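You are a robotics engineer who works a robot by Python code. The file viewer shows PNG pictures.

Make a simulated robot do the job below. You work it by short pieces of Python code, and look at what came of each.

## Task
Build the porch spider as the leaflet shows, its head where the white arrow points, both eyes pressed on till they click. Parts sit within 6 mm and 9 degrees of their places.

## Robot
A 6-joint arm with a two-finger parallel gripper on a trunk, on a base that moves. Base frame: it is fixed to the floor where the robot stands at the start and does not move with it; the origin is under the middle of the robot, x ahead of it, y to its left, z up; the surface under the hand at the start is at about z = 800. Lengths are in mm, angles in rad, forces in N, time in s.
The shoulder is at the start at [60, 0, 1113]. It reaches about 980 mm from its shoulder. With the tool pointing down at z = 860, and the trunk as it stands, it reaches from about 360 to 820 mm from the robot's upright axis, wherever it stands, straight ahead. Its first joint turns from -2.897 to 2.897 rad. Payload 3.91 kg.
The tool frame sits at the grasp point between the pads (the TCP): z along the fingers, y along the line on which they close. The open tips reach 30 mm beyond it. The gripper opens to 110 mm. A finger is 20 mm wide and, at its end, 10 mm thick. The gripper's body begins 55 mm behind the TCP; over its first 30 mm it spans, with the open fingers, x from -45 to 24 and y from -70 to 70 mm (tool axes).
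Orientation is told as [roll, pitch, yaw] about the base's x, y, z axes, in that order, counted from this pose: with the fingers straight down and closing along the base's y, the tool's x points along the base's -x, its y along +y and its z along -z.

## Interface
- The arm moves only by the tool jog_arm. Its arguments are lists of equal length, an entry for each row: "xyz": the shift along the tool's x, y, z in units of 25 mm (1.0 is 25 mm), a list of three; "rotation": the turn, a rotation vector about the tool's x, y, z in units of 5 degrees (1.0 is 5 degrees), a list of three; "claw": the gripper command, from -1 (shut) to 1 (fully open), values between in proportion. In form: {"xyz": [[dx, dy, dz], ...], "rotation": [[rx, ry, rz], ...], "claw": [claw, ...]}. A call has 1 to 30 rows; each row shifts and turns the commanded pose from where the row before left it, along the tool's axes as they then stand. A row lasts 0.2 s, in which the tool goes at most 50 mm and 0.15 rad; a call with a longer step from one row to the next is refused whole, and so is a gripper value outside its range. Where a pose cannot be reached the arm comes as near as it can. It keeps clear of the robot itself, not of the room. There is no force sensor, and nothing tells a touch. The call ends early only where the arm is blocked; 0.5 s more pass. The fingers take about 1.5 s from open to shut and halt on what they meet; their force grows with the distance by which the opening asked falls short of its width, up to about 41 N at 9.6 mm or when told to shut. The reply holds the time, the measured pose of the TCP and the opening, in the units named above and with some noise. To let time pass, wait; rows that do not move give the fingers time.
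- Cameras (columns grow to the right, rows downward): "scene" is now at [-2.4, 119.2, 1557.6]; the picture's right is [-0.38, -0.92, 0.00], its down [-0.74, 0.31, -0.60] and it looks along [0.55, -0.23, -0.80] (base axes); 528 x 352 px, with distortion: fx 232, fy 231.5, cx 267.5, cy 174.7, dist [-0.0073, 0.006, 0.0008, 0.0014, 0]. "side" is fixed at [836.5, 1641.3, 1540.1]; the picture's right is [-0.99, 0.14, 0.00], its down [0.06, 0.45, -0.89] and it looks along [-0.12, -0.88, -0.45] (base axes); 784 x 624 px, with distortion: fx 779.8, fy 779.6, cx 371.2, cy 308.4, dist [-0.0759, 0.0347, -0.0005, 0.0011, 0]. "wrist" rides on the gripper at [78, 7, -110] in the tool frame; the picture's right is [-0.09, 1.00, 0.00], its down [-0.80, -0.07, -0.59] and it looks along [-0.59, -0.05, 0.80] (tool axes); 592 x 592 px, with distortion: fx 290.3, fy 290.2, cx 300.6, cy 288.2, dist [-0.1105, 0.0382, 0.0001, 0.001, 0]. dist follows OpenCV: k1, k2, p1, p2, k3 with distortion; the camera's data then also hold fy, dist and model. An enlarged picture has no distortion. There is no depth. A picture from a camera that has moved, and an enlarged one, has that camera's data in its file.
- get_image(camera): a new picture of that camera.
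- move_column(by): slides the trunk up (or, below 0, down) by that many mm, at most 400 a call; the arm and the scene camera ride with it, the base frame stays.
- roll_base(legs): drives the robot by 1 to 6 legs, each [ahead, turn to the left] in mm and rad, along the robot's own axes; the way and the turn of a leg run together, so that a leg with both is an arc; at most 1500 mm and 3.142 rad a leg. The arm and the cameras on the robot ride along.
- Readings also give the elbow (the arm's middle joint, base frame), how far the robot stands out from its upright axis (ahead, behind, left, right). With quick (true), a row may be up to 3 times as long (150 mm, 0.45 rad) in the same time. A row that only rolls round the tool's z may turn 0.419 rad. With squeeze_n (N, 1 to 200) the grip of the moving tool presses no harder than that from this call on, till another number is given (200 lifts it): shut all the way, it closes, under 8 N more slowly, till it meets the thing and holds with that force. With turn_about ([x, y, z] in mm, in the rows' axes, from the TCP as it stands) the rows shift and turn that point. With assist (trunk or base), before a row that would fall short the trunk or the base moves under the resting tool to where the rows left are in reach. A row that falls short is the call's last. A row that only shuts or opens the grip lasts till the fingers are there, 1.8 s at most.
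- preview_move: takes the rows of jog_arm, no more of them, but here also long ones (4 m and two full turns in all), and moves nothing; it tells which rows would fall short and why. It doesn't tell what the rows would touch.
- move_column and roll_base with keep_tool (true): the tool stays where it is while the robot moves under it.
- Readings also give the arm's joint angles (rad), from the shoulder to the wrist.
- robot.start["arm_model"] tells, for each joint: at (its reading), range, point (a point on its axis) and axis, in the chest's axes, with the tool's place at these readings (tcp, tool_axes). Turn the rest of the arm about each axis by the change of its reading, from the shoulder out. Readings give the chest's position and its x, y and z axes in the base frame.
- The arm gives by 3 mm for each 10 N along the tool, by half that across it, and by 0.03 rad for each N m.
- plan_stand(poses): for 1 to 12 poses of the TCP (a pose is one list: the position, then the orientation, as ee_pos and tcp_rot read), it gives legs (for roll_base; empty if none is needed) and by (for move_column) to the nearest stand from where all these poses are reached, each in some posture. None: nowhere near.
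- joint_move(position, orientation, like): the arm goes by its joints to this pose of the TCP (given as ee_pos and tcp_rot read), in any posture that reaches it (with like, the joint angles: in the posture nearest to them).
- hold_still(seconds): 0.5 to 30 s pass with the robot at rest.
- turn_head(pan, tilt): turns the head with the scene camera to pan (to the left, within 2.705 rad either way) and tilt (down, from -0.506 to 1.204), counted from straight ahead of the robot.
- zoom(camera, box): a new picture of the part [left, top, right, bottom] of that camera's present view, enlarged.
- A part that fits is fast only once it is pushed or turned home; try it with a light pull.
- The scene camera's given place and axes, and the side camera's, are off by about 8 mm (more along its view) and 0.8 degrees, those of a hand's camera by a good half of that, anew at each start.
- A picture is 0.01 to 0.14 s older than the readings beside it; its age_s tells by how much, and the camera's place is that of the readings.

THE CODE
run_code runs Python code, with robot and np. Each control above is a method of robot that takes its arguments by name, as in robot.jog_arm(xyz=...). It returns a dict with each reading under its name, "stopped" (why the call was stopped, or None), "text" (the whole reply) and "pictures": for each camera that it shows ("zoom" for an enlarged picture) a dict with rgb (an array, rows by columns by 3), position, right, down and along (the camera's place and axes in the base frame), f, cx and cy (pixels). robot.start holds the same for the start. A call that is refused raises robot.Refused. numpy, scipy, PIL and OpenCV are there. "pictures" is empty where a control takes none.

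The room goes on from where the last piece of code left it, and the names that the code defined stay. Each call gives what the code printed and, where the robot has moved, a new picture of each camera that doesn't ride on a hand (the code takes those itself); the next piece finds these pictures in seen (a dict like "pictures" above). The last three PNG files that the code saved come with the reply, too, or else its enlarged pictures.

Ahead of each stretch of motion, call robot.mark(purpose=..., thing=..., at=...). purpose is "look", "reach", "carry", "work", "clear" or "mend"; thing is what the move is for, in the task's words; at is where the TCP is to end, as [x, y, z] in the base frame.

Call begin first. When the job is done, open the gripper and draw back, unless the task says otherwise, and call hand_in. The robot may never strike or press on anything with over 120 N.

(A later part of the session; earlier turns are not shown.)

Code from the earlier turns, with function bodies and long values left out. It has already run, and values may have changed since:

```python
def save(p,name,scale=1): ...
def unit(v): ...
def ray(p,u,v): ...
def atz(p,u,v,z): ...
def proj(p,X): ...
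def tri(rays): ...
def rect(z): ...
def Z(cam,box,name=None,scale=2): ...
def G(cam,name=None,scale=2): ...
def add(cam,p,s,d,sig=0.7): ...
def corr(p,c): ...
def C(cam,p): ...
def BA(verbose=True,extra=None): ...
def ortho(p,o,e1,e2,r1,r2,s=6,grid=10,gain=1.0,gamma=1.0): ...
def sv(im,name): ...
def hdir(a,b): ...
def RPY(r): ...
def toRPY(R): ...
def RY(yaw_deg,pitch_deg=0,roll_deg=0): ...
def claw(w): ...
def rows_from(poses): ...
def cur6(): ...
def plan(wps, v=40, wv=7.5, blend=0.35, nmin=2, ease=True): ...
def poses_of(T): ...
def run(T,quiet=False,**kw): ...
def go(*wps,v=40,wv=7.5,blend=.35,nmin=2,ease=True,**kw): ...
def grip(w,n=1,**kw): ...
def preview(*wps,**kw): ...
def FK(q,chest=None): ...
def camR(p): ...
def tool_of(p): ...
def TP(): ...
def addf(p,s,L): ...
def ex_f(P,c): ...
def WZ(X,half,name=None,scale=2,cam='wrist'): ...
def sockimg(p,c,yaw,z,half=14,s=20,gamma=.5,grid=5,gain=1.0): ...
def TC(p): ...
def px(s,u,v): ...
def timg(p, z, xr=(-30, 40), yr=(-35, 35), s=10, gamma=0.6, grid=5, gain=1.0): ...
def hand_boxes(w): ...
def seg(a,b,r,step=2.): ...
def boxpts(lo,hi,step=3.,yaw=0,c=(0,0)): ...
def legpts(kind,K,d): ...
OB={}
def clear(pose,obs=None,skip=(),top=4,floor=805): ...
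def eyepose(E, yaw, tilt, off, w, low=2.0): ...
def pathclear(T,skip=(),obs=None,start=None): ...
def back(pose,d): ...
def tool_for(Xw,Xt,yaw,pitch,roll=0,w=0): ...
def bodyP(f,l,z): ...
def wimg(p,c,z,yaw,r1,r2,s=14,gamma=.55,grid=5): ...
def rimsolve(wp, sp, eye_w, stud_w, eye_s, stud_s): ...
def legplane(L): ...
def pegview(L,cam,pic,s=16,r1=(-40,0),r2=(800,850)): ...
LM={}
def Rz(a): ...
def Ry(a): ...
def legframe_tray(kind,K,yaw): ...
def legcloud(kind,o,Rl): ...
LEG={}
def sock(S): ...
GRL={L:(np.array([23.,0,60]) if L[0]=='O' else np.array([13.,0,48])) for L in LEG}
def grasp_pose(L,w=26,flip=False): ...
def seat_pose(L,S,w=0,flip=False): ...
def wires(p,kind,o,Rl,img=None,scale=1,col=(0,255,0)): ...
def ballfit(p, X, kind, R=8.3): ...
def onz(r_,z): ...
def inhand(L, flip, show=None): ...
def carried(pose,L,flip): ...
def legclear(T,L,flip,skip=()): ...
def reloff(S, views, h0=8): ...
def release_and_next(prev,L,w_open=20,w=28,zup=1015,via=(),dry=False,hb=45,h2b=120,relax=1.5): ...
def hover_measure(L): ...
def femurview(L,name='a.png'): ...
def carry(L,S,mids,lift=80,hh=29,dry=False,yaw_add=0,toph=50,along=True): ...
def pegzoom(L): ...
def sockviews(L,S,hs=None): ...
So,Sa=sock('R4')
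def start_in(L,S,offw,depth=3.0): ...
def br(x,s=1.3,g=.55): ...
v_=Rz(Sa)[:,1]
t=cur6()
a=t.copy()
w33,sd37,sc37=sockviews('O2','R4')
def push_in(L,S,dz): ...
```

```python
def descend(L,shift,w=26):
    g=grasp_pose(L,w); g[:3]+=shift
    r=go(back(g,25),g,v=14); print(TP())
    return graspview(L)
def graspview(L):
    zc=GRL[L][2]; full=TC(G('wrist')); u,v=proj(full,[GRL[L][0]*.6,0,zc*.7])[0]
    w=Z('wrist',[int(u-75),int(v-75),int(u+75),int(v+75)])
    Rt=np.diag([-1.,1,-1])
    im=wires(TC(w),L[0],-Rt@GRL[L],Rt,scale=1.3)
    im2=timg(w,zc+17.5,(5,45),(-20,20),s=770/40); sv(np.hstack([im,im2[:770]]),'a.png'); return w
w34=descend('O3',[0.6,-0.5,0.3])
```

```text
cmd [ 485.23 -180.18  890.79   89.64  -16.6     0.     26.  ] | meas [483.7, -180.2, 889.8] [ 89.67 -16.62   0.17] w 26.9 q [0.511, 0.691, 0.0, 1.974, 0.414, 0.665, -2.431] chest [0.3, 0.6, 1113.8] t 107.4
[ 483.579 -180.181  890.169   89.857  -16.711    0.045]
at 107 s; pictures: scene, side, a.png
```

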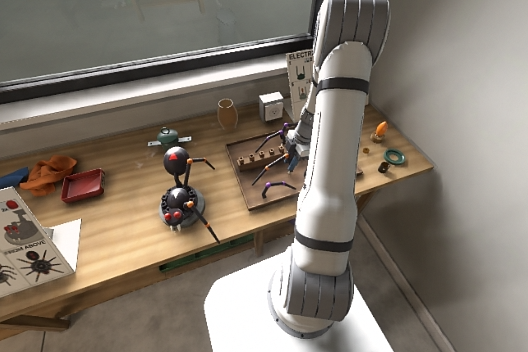

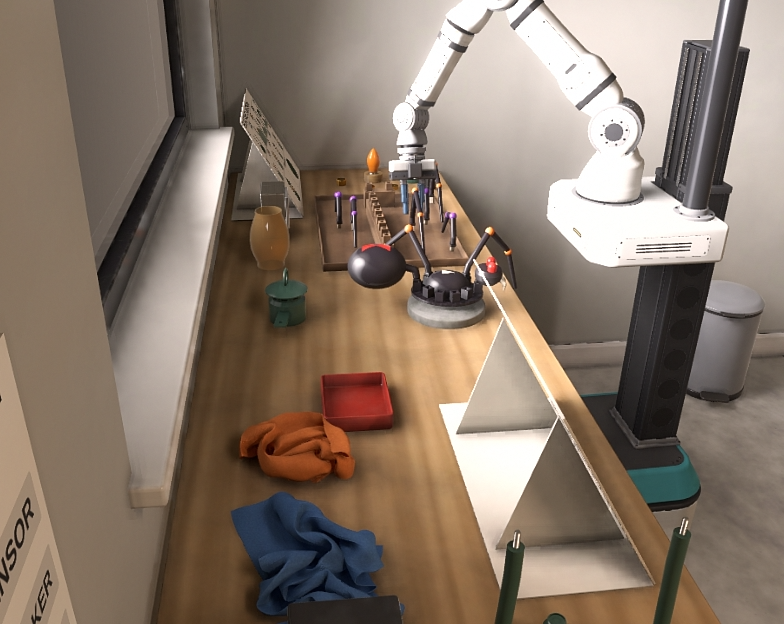

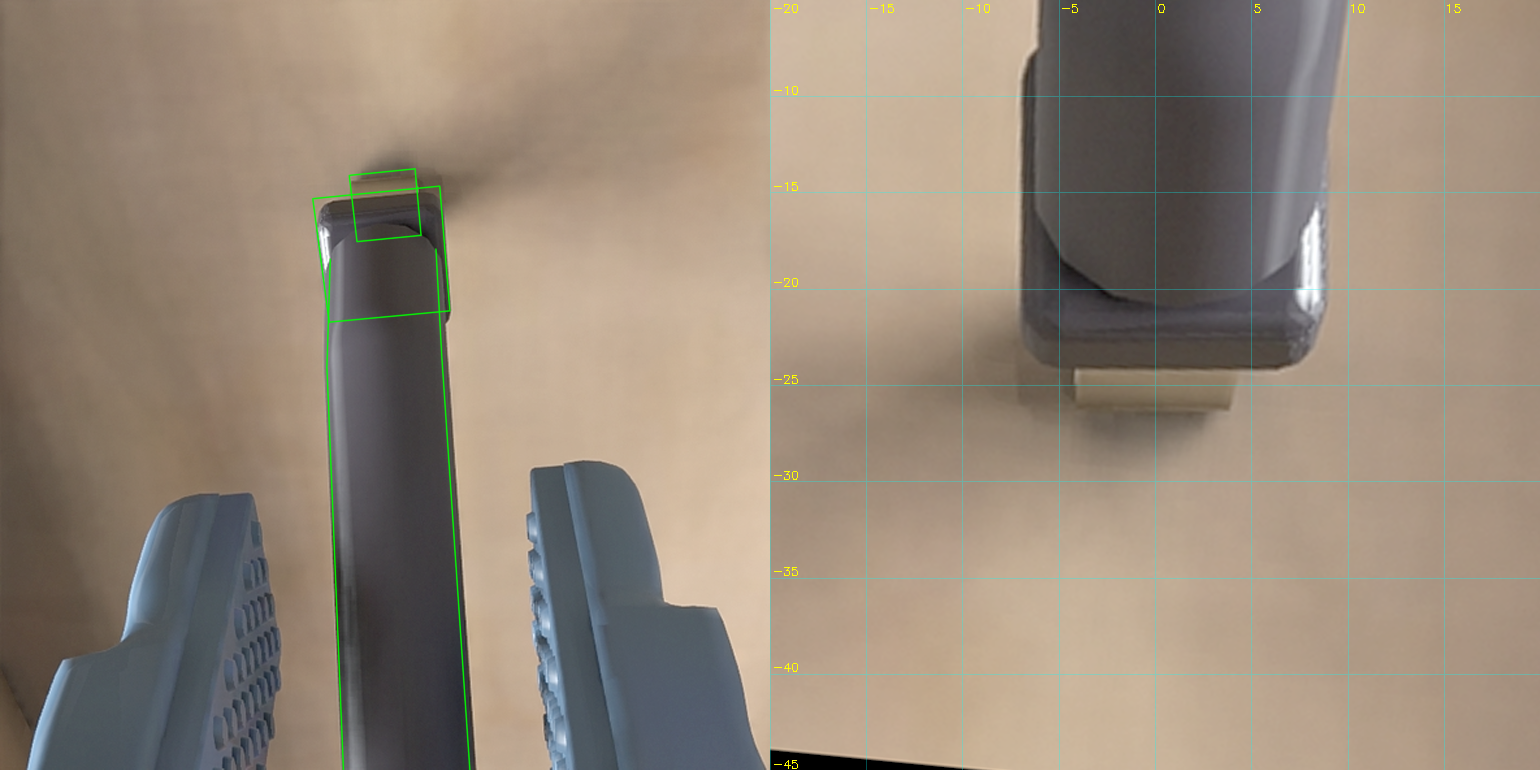

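```python
r=grip(0)
mids=[[486,-100,1045,88,-6,0,0],[492,200,1045,80,0,0,0]]
carry('O3','L4',mids,lift=100,dry=True,along=False)
```

```text
cmd [ 485.23 -180.18  890.79   89.64  -16.6     0.      0.  ] | meas [484.4, -180.7, 889.8] [ 89.73 -16.62   0.17] w 10.9 q [0.511, 0.691, 0.0, 1.976, 0.415, 0.663, -2.431] chest [0.3, 0.6, 1113.8] t 108.2
23 [(31.5, 'abd', 'tip-'), (45.4, 'P2', 'body'), (54.7, 'dome', 'tip-'), (59.2, 'floor', ''), (63.6, 'mR4', 'body'), (64.7, 'rack', 'tip-')]
[(9.6, 'dome', 22), (24.3, 'abd', 22), (27.5, 'mR4', 10), (36.7, 'wallL', 0), (45.6, 'P2', 0), (62.9, 'P1', 0)]
every row is in reach
at 108 s; pictures: scene, side
```

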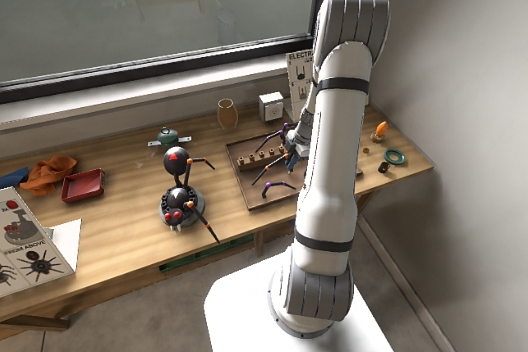

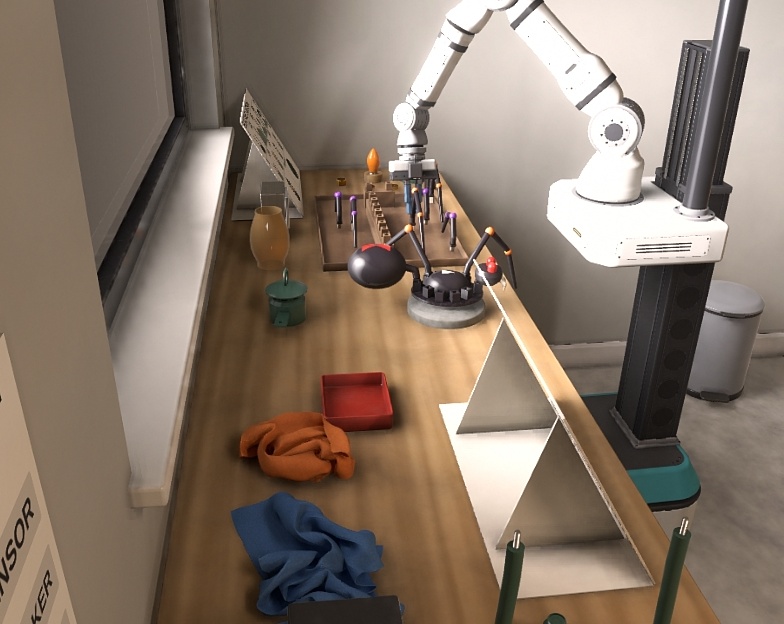

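```python
carry('O3','L4',mids,lift=100,along=False)
def show3(L,S):
    w,sd,sc=sockviews(L,S); sv(br(w),'a.png'); sv(br(sd,1.3,.8),'b.png'); sv(br(sc,2,.7),'c.png'); return w,sd,sc
w,sd,sc=show3('O3','L4')
```

```text
cmd [555.43 272.43 957.2   26.1    0.     0.     0.  ] | meas [553.6, 273.5, 956.0] [26.07 -0.17 -0.06] w 10.9 q [-0.506, 0.675, 0.0, 1.702, -0.002, 0.763, 0.052] chest [0.3, 0.6, 1113.8] t 113.3
[553.099 272.691 956.996  26.113  -0.283  -0.071]
at 113 s; pictures: scene, side, a.png, b.png, c.png
```

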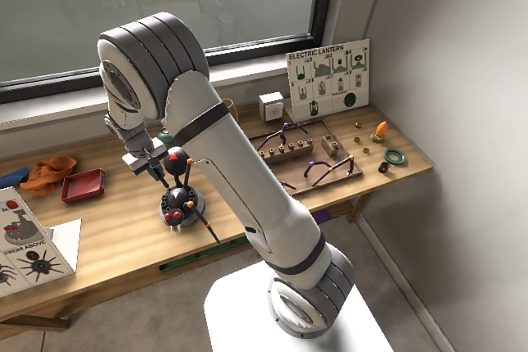

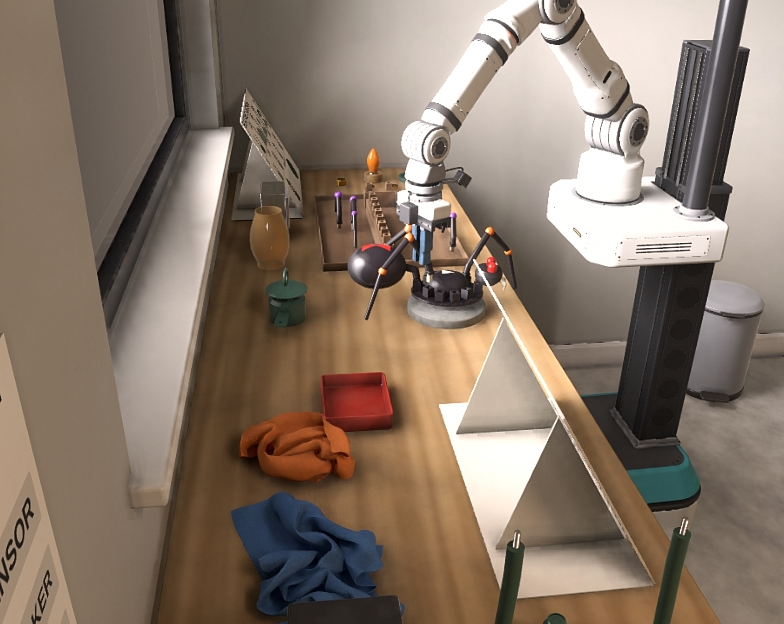

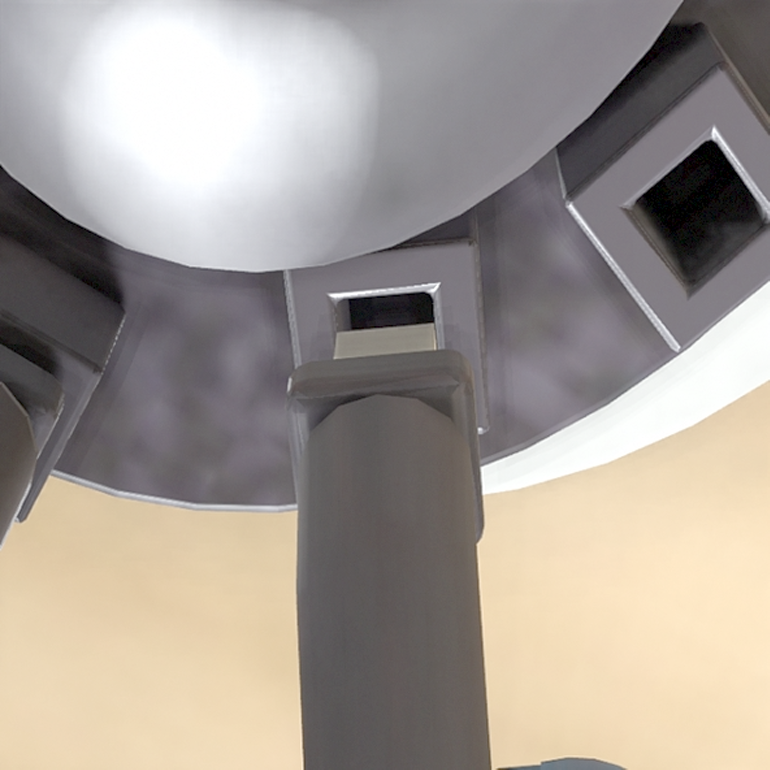

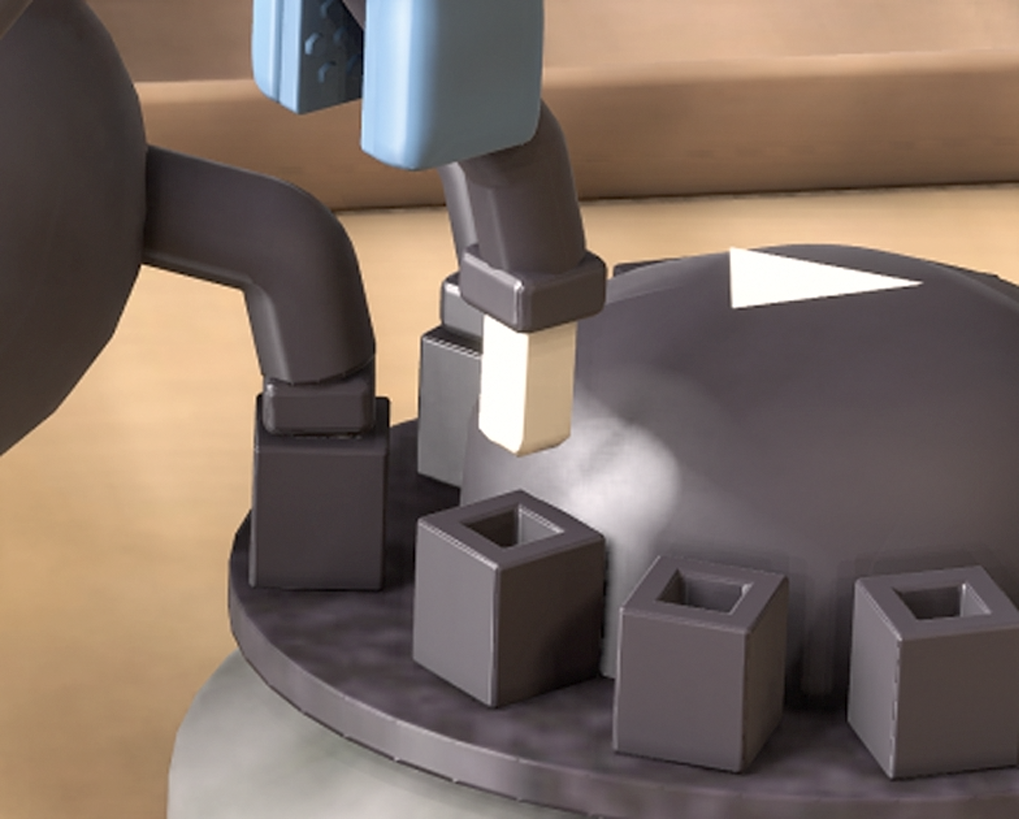

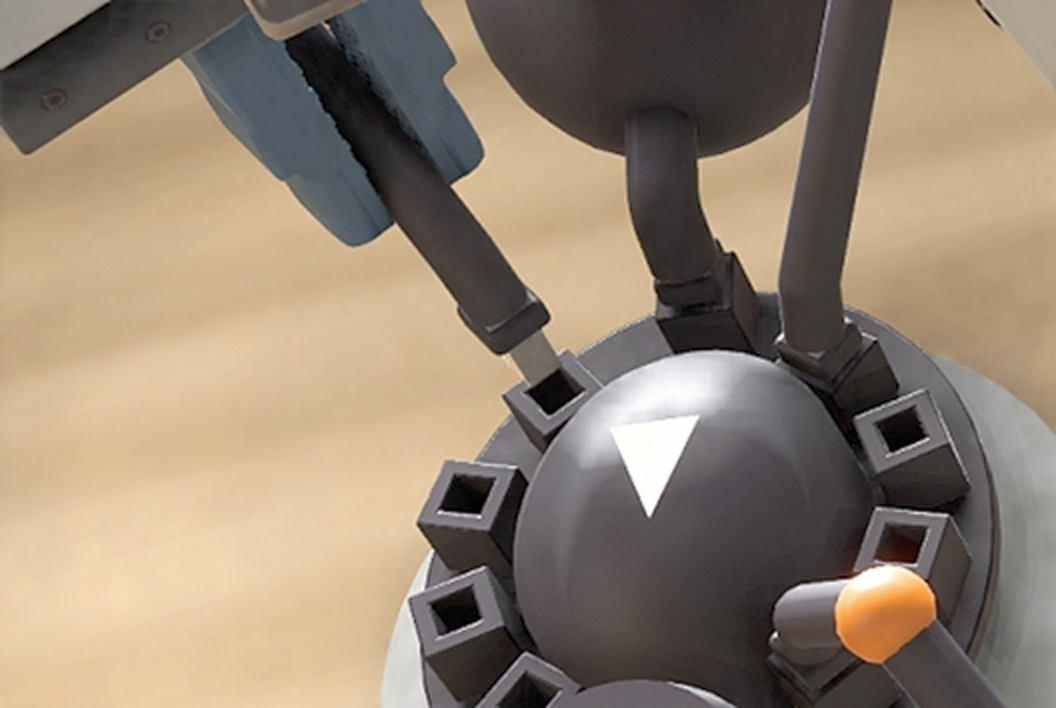

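```python
off,offw=reloff('L4',[('side',sd,1.3,{(1,-1,4.9):(458,521),(1,1,4.9):(503,548),(-1,1,4.9):(566,531),(-1,-1,4.9):(519,503)},{(1,-1,4):(479,429),(1,1,4):(521,452),(-1,1,4):(571,437)}),
 ('wrist',w,1.3,{(-1,-1,4.9):(327,294),(-1,1,4.9):(440,283),(1,1,8.2):(487,432),(-1,1,8.2):(473,240)},{(-1,-1,4):(336,332),(-1,1,4):(434,324)})])
print(off,offw)
r=start_in('O3','L4',offw,depth=1.0)
def show2(L,S):
    w,sd,sc=sockviews(L,S); sv(np.hstack([br(w),br(sd,1.3,.8)[:770,150:900]]),'a.png'); return w,sd,sc
w,sd,sc=show2('O3','L4')
```

```text
side socket px shift [-5.4 -0.2] spread mm [0.17 0.12]
wrist socket px shift [-4.1  8.9] spread mm [0.11 0.06]
res mm [ 0.12 -0.01 -0.18  0.02  0.01 -0.02  0.04  0.06 -0.01 -0.1 ]
[-1.197  0.505 12.59 ] [-1.297 -0.073 12.59 ]
cmd [556.73 272.5  945.11  26.1    0.     0.     0.  ] | meas [556.2, 273.1, 945.9] [26.07 -0.17 -0.06] w 10.9 q [-0.504, 0.698, 0.0, 1.695, -0.002, 0.747, 0.051] chest [0.3, 0.7, 1113.8] t 114.6
at 115 s; pictures: scene, side, a.png
```

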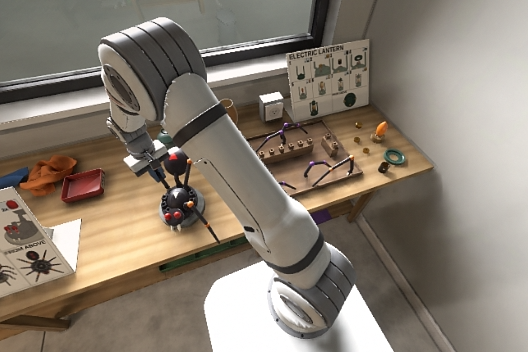

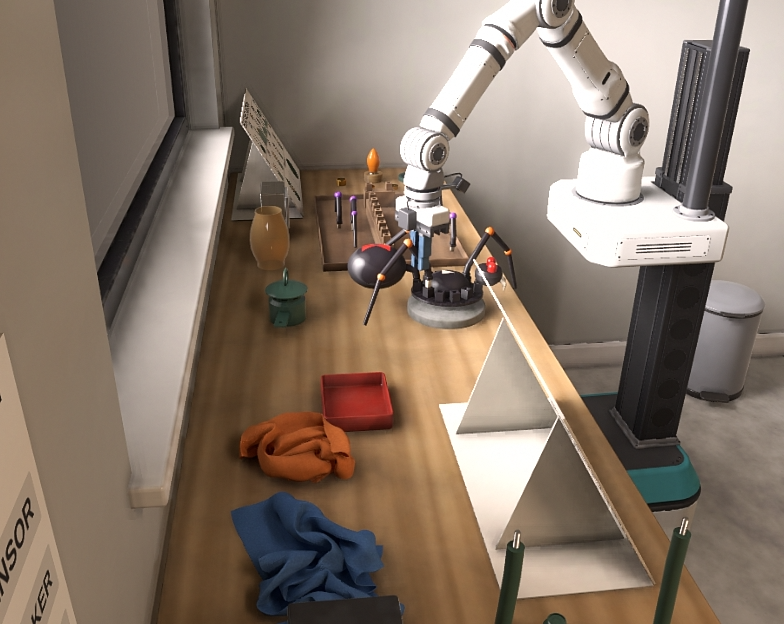

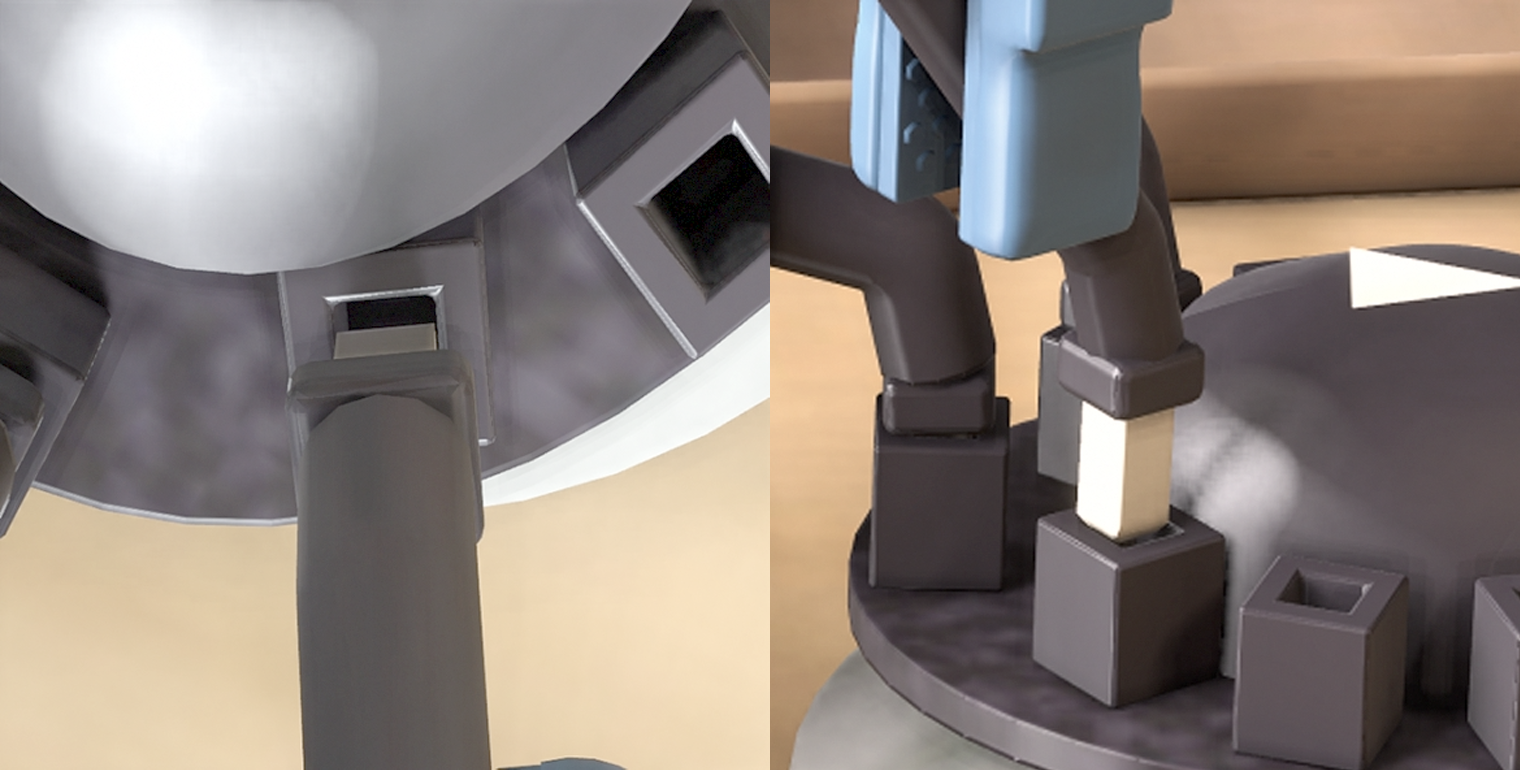

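```python
def nudge(S,du,dv,dz):
    R_=Rz(sock(S)[1]); t=cur6(); t[:3]+=du*R_[:,0]+dv*R_[:,1]; a=t.copy(); t[2]-=dz
    return run([a,(a+t)/2,t])
r=nudge('L4',-1.2,-0.1,4)
w,sd,sc=show2('O3','L4')
```

```text
cmd [555.69 271.88 941.11  26.1    0.     0.     0.  ] | meas [553.9, 272.2, 940.5] [26.07 -0.11 -0.06] w 10.9 q [-0.504, 0.702, 0.0, 1.7, -0.002, 0.737, 0.051] chest [0.4, 0.7, 1113.8] t 115.6
at 116 s; pictures: scene, side, a.png
```

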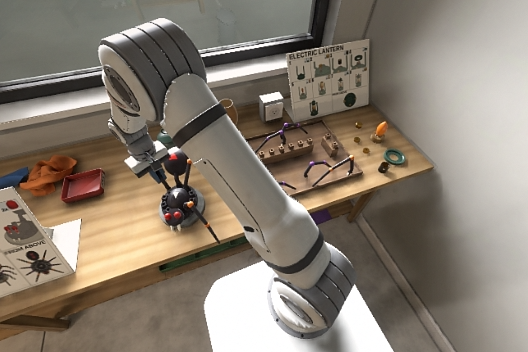

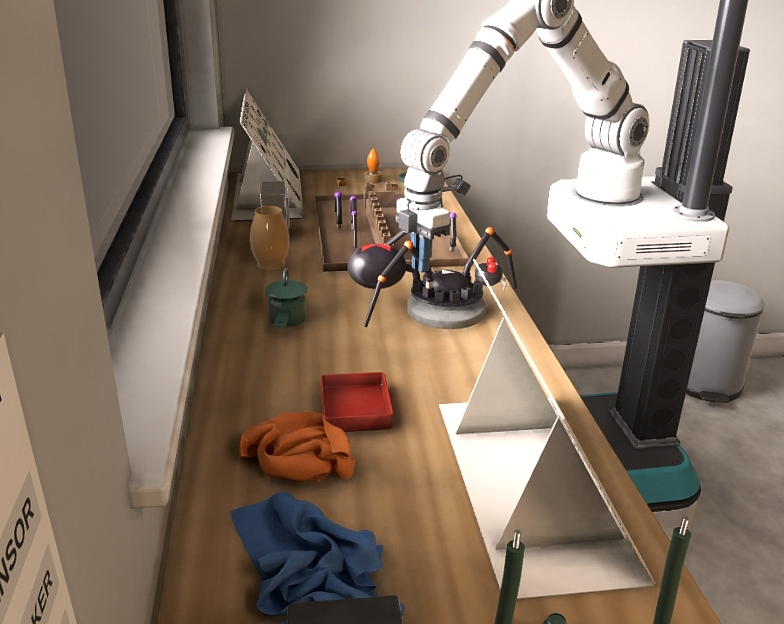

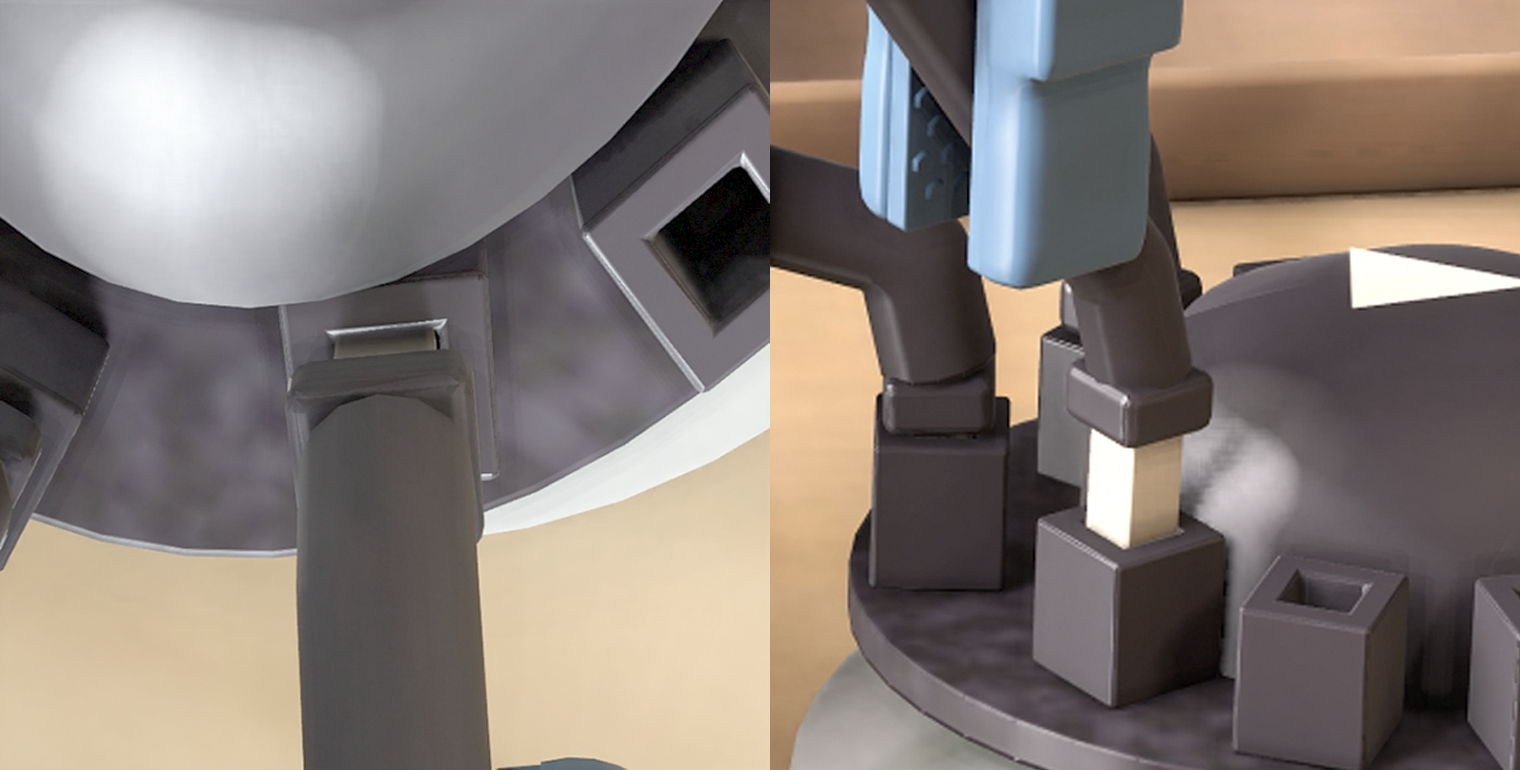

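```python
push_in('O3','L4',15.5)
release_and_next('O3','O4',zup=1030,dry=True)
```

```text
cmd [555.69 271.88 925.61  26.1    0.     0.     0.  ] | meas [554.0, 271.9, 927.7] [26.07 -0.11  0.  ] w 10.9 q [-0.503, 0.728, 0.0, 1.7, 0.0, 0.712, 0.047] chest [-0.1, 0.6, 1113.9] t 116.7
23 [(-6.0, 'mL4', 'tip+'), (10.2, 'O4', 'tip-'), (22.4, 'abd', 'tip-'), (33.2, 'mR4', 'tip-'), (35.4, 'dome', 'tip-'), (78.2, 'P2', 'tip-')]
every row is in reach
at 117 s; pictures: scene, side, a.png
```

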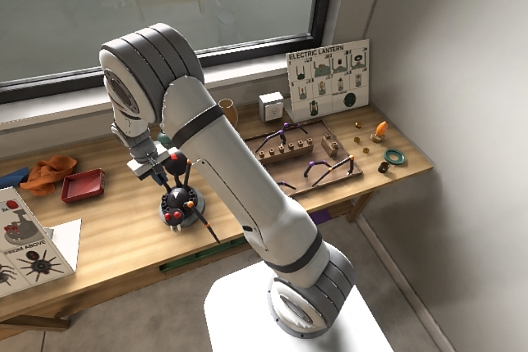

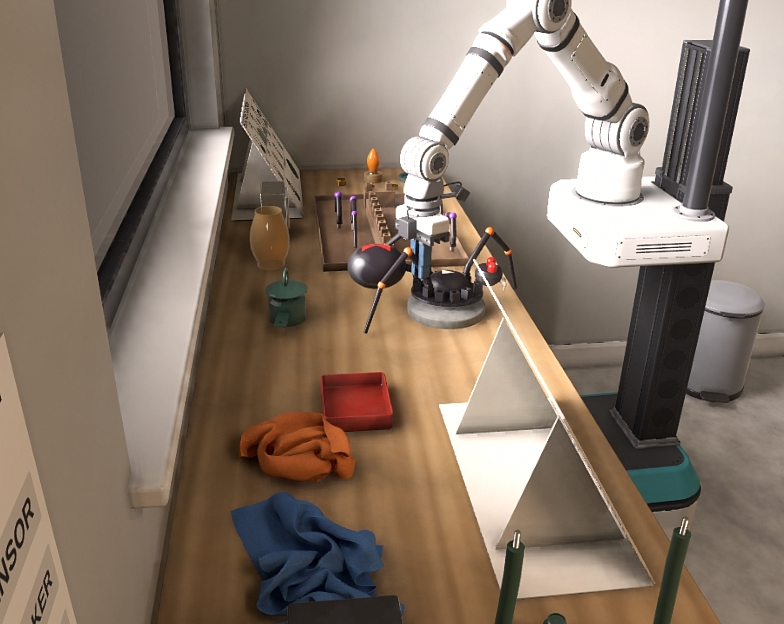

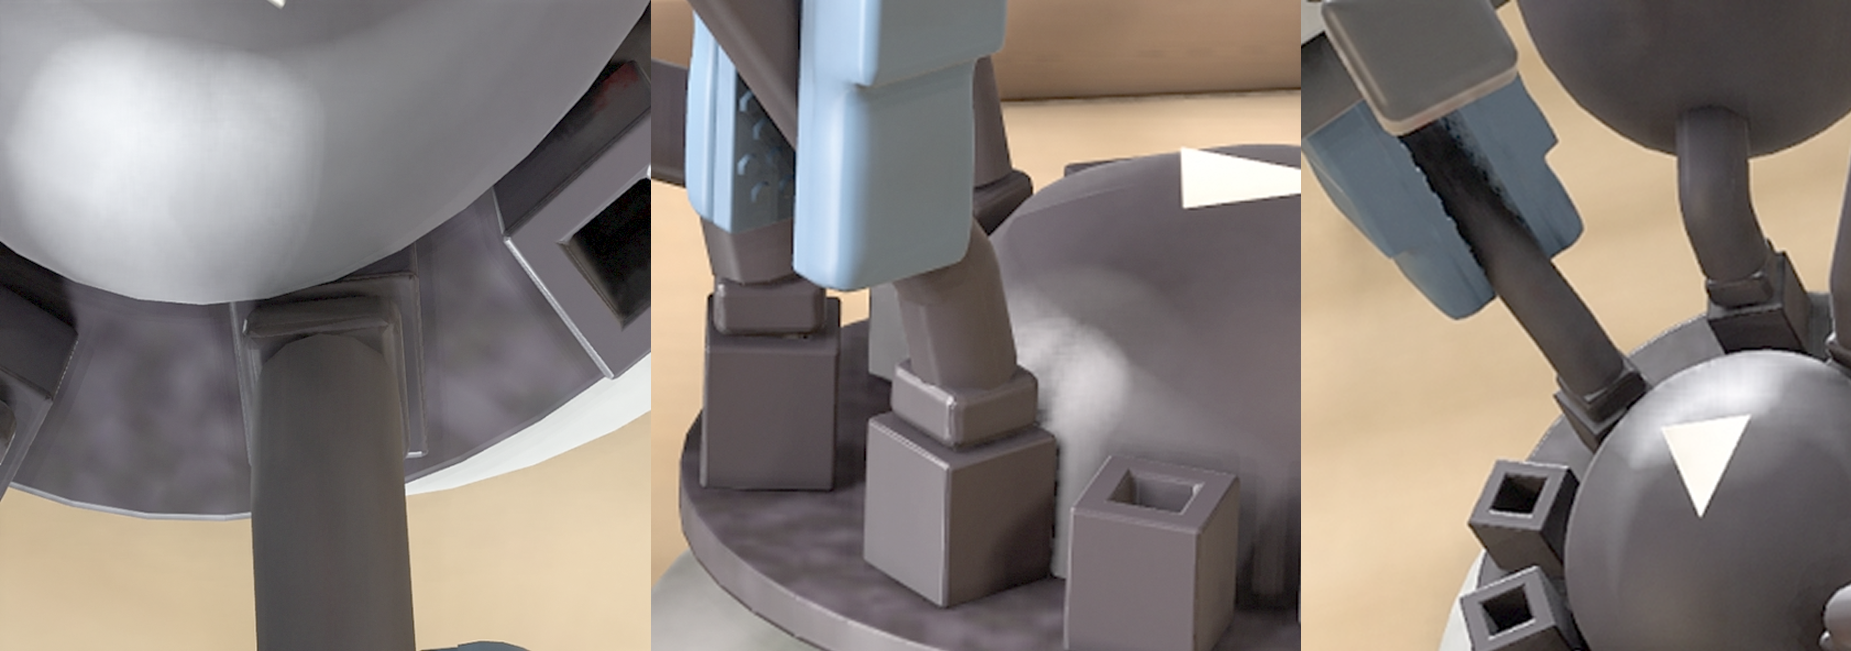

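```python
release_and_next('O3','O4',zup=1030)
def hover_view(L):
    o,Rl=legframe_tray(L[0],LEG[L]['K'],LEG[L]['yaw']); Kp=o+Rl@LM[L[0]]['knee']
    wz=WZ((o+Kp)/2,110); sv(wires(C('wrist',wz),L[0],o,Rl,scale=2),'a.png')
    print('tool - cmd',tool_of(wz)[0]-cur6()[:3]); return wz
wz=hover_view('O4')
```

```text
23 [(2.4, 'mL4', 'tip+'), (10.2, 'O4', 'tip-'), (14.5, 'abd', 'tip-'), (33.2, 'mR4', 'tip-'), (36.6, 'dome', 'tip-'), (78.2, 'P2', 'tip-')]
cmd [ 390.86 -405.27  932.66   88.51  -16.6     0.     28.  ] | meas [387.8, -406.6, 932.6] [ 88.64 -16.62   0.06] w 28.1 q [0.956, 0.74, 0.0, 1.686, 0.209, 0.962, -2.644] chest [0.1, 0.6, 1113.8] t 122.5
[ 387.958 -405.638  933.904   88.778  -16.72    -0.1  ]
tool - cmd [-2.898 -0.37   1.24 ]
at 122 s; pictures: scene, side, a.png
```

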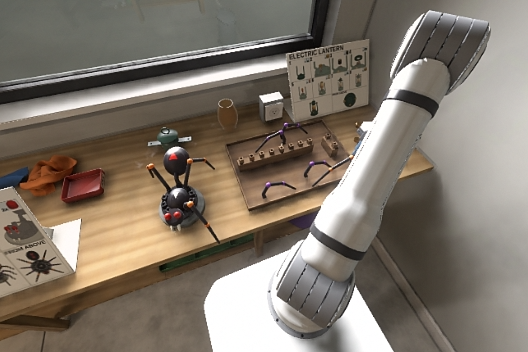

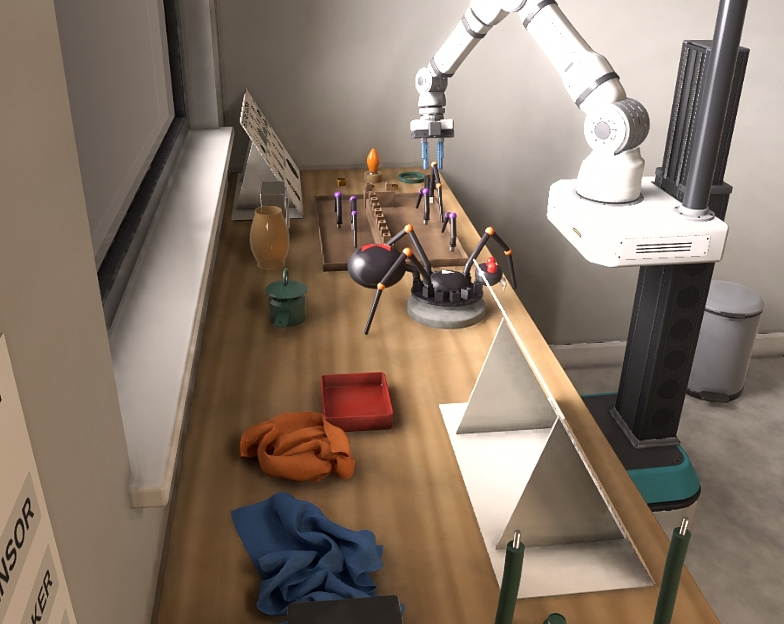

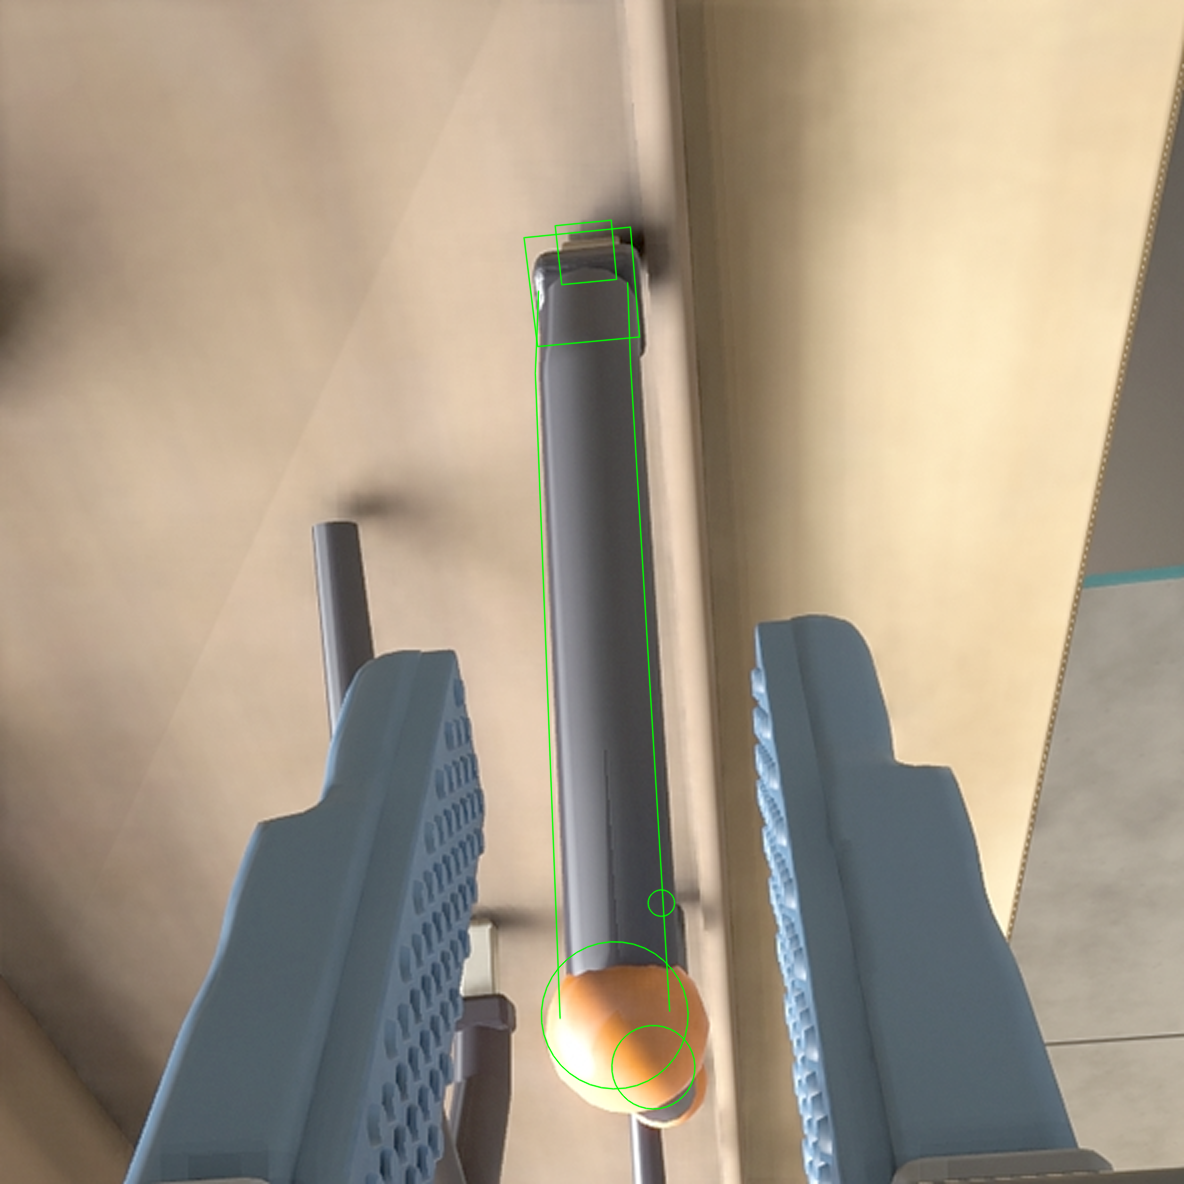

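```python
w35=descend('O4',[0.9,2.4,0.5])
```

```text
cmd [ 392.09 -390.02  890.04   88.51  -16.6     0.     26.  ] | meas [391.4, -390.5, 890.2] [ 88.64 -16.62   0.17] w 26.7 q [0.937, 0.796, 0.0, 1.73, 0.232, 0.862, -2.656] chest [0.3, 0.5, 1113.8] t 123.8
[ 391.7   -390.227  888.312   88.653  -16.735    0.051]
at 124 s; pictures: scene, side, a.png
```

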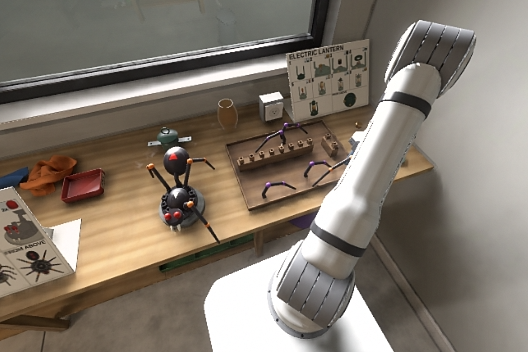

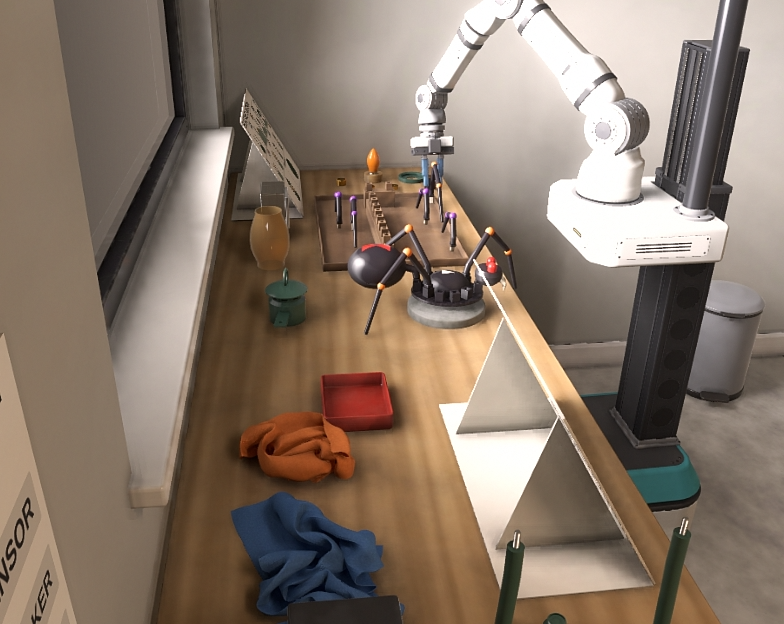

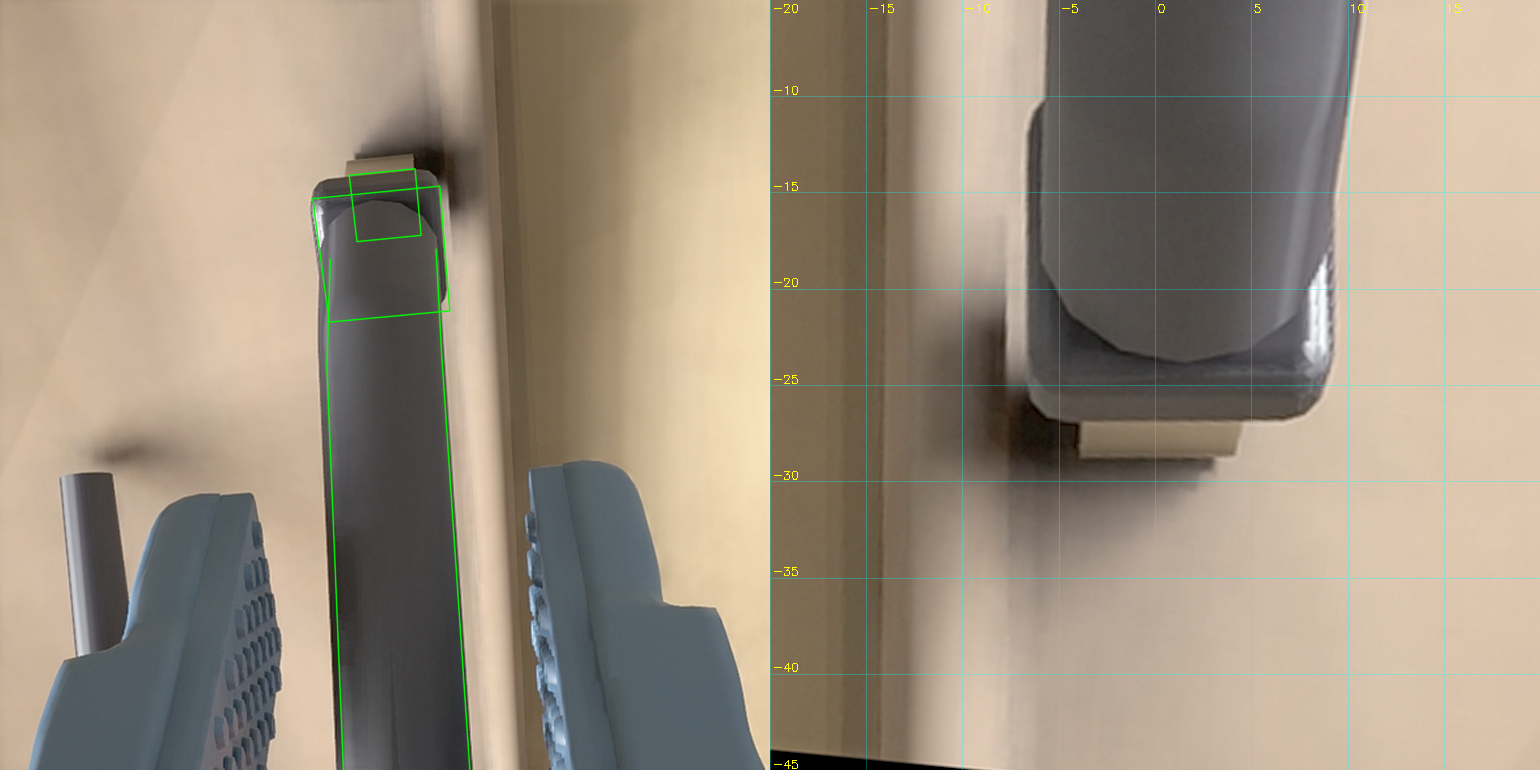

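```python
GRL['O4']=np.array([24.6,0,60])
r=grip(0)
mids=[[420,-300,1045,88.5,-10,0,0],[480,20,1050,90,0,0,0],[478,230,1045,105,0,0,0]]
carry('O4','L1',mids,lift=110,dry=True,along=False)
```

```text
cmd [ 392.09 -390.02  890.04   88.51  -16.6    -0.      0.  ] | meas [391.8, -388.4, 889.2] [ 88.64 -16.62   0.17] w 10.9 q [0.937, 0.796, 0.0, 1.731, 0.232, 0.86, -2.656] chest [0.2, 0.6, 1113.8] t 124.5
27 [(27.2, 'eyes', 'tip+'), (30.7, 'head', 'tip+'), (54.5, 'dome', 'tip+'), (58.4, 'floor', ''), (60.0, 'P2', 'tip-'), (64.4, 'mR1', 'body')]
[(8.2, 'dome', 26), (19.5, 'head', 26), (32.4, 'mR1', 17), (33.0, 'P2', 2), (34.2, 'eyes', 26), (47.0, 'P1', 9)]
every row is in reach
at 125 s; pictures: scene, side
```

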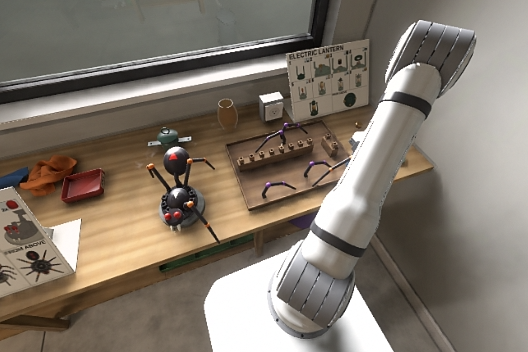

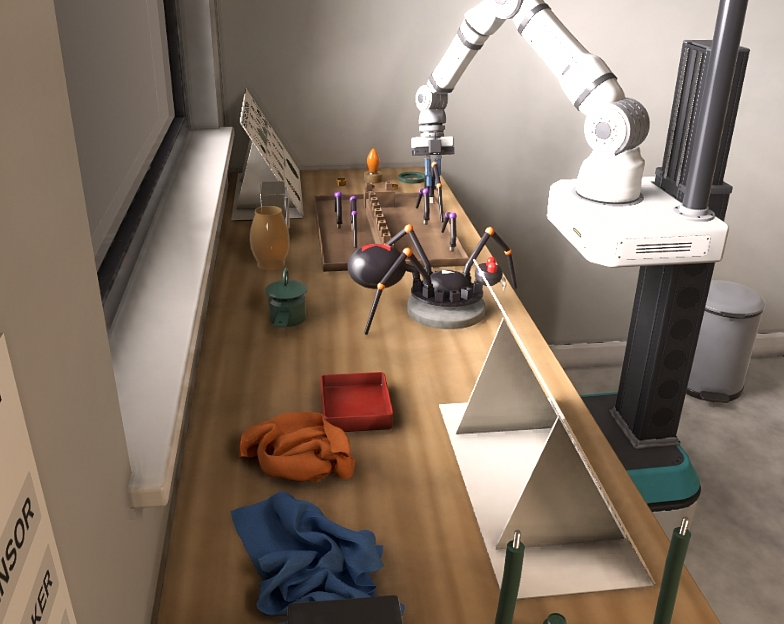

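```python
carry('O4','L1',mids,lift=110,along=False)
w,sd,sc=show3('O4','L1')
```

```text
cmd [445.22 295.85 957.2  130.9    0.     0.     0.  ] | meas [444.2, 296.4, 959.0] [130.81  -0.17   0.06] w 10.9 q [-0.654, 0.531, 0.0, 1.976, 0.003, 0.637, -1.63] chest [0.4, 0.7, 1113.8] t 130.4
[443.698 295.874 958.051 130.968  -0.125   0.15 ]
at 130 s; pictures: scene, side, a.png, b.png, c.png
```

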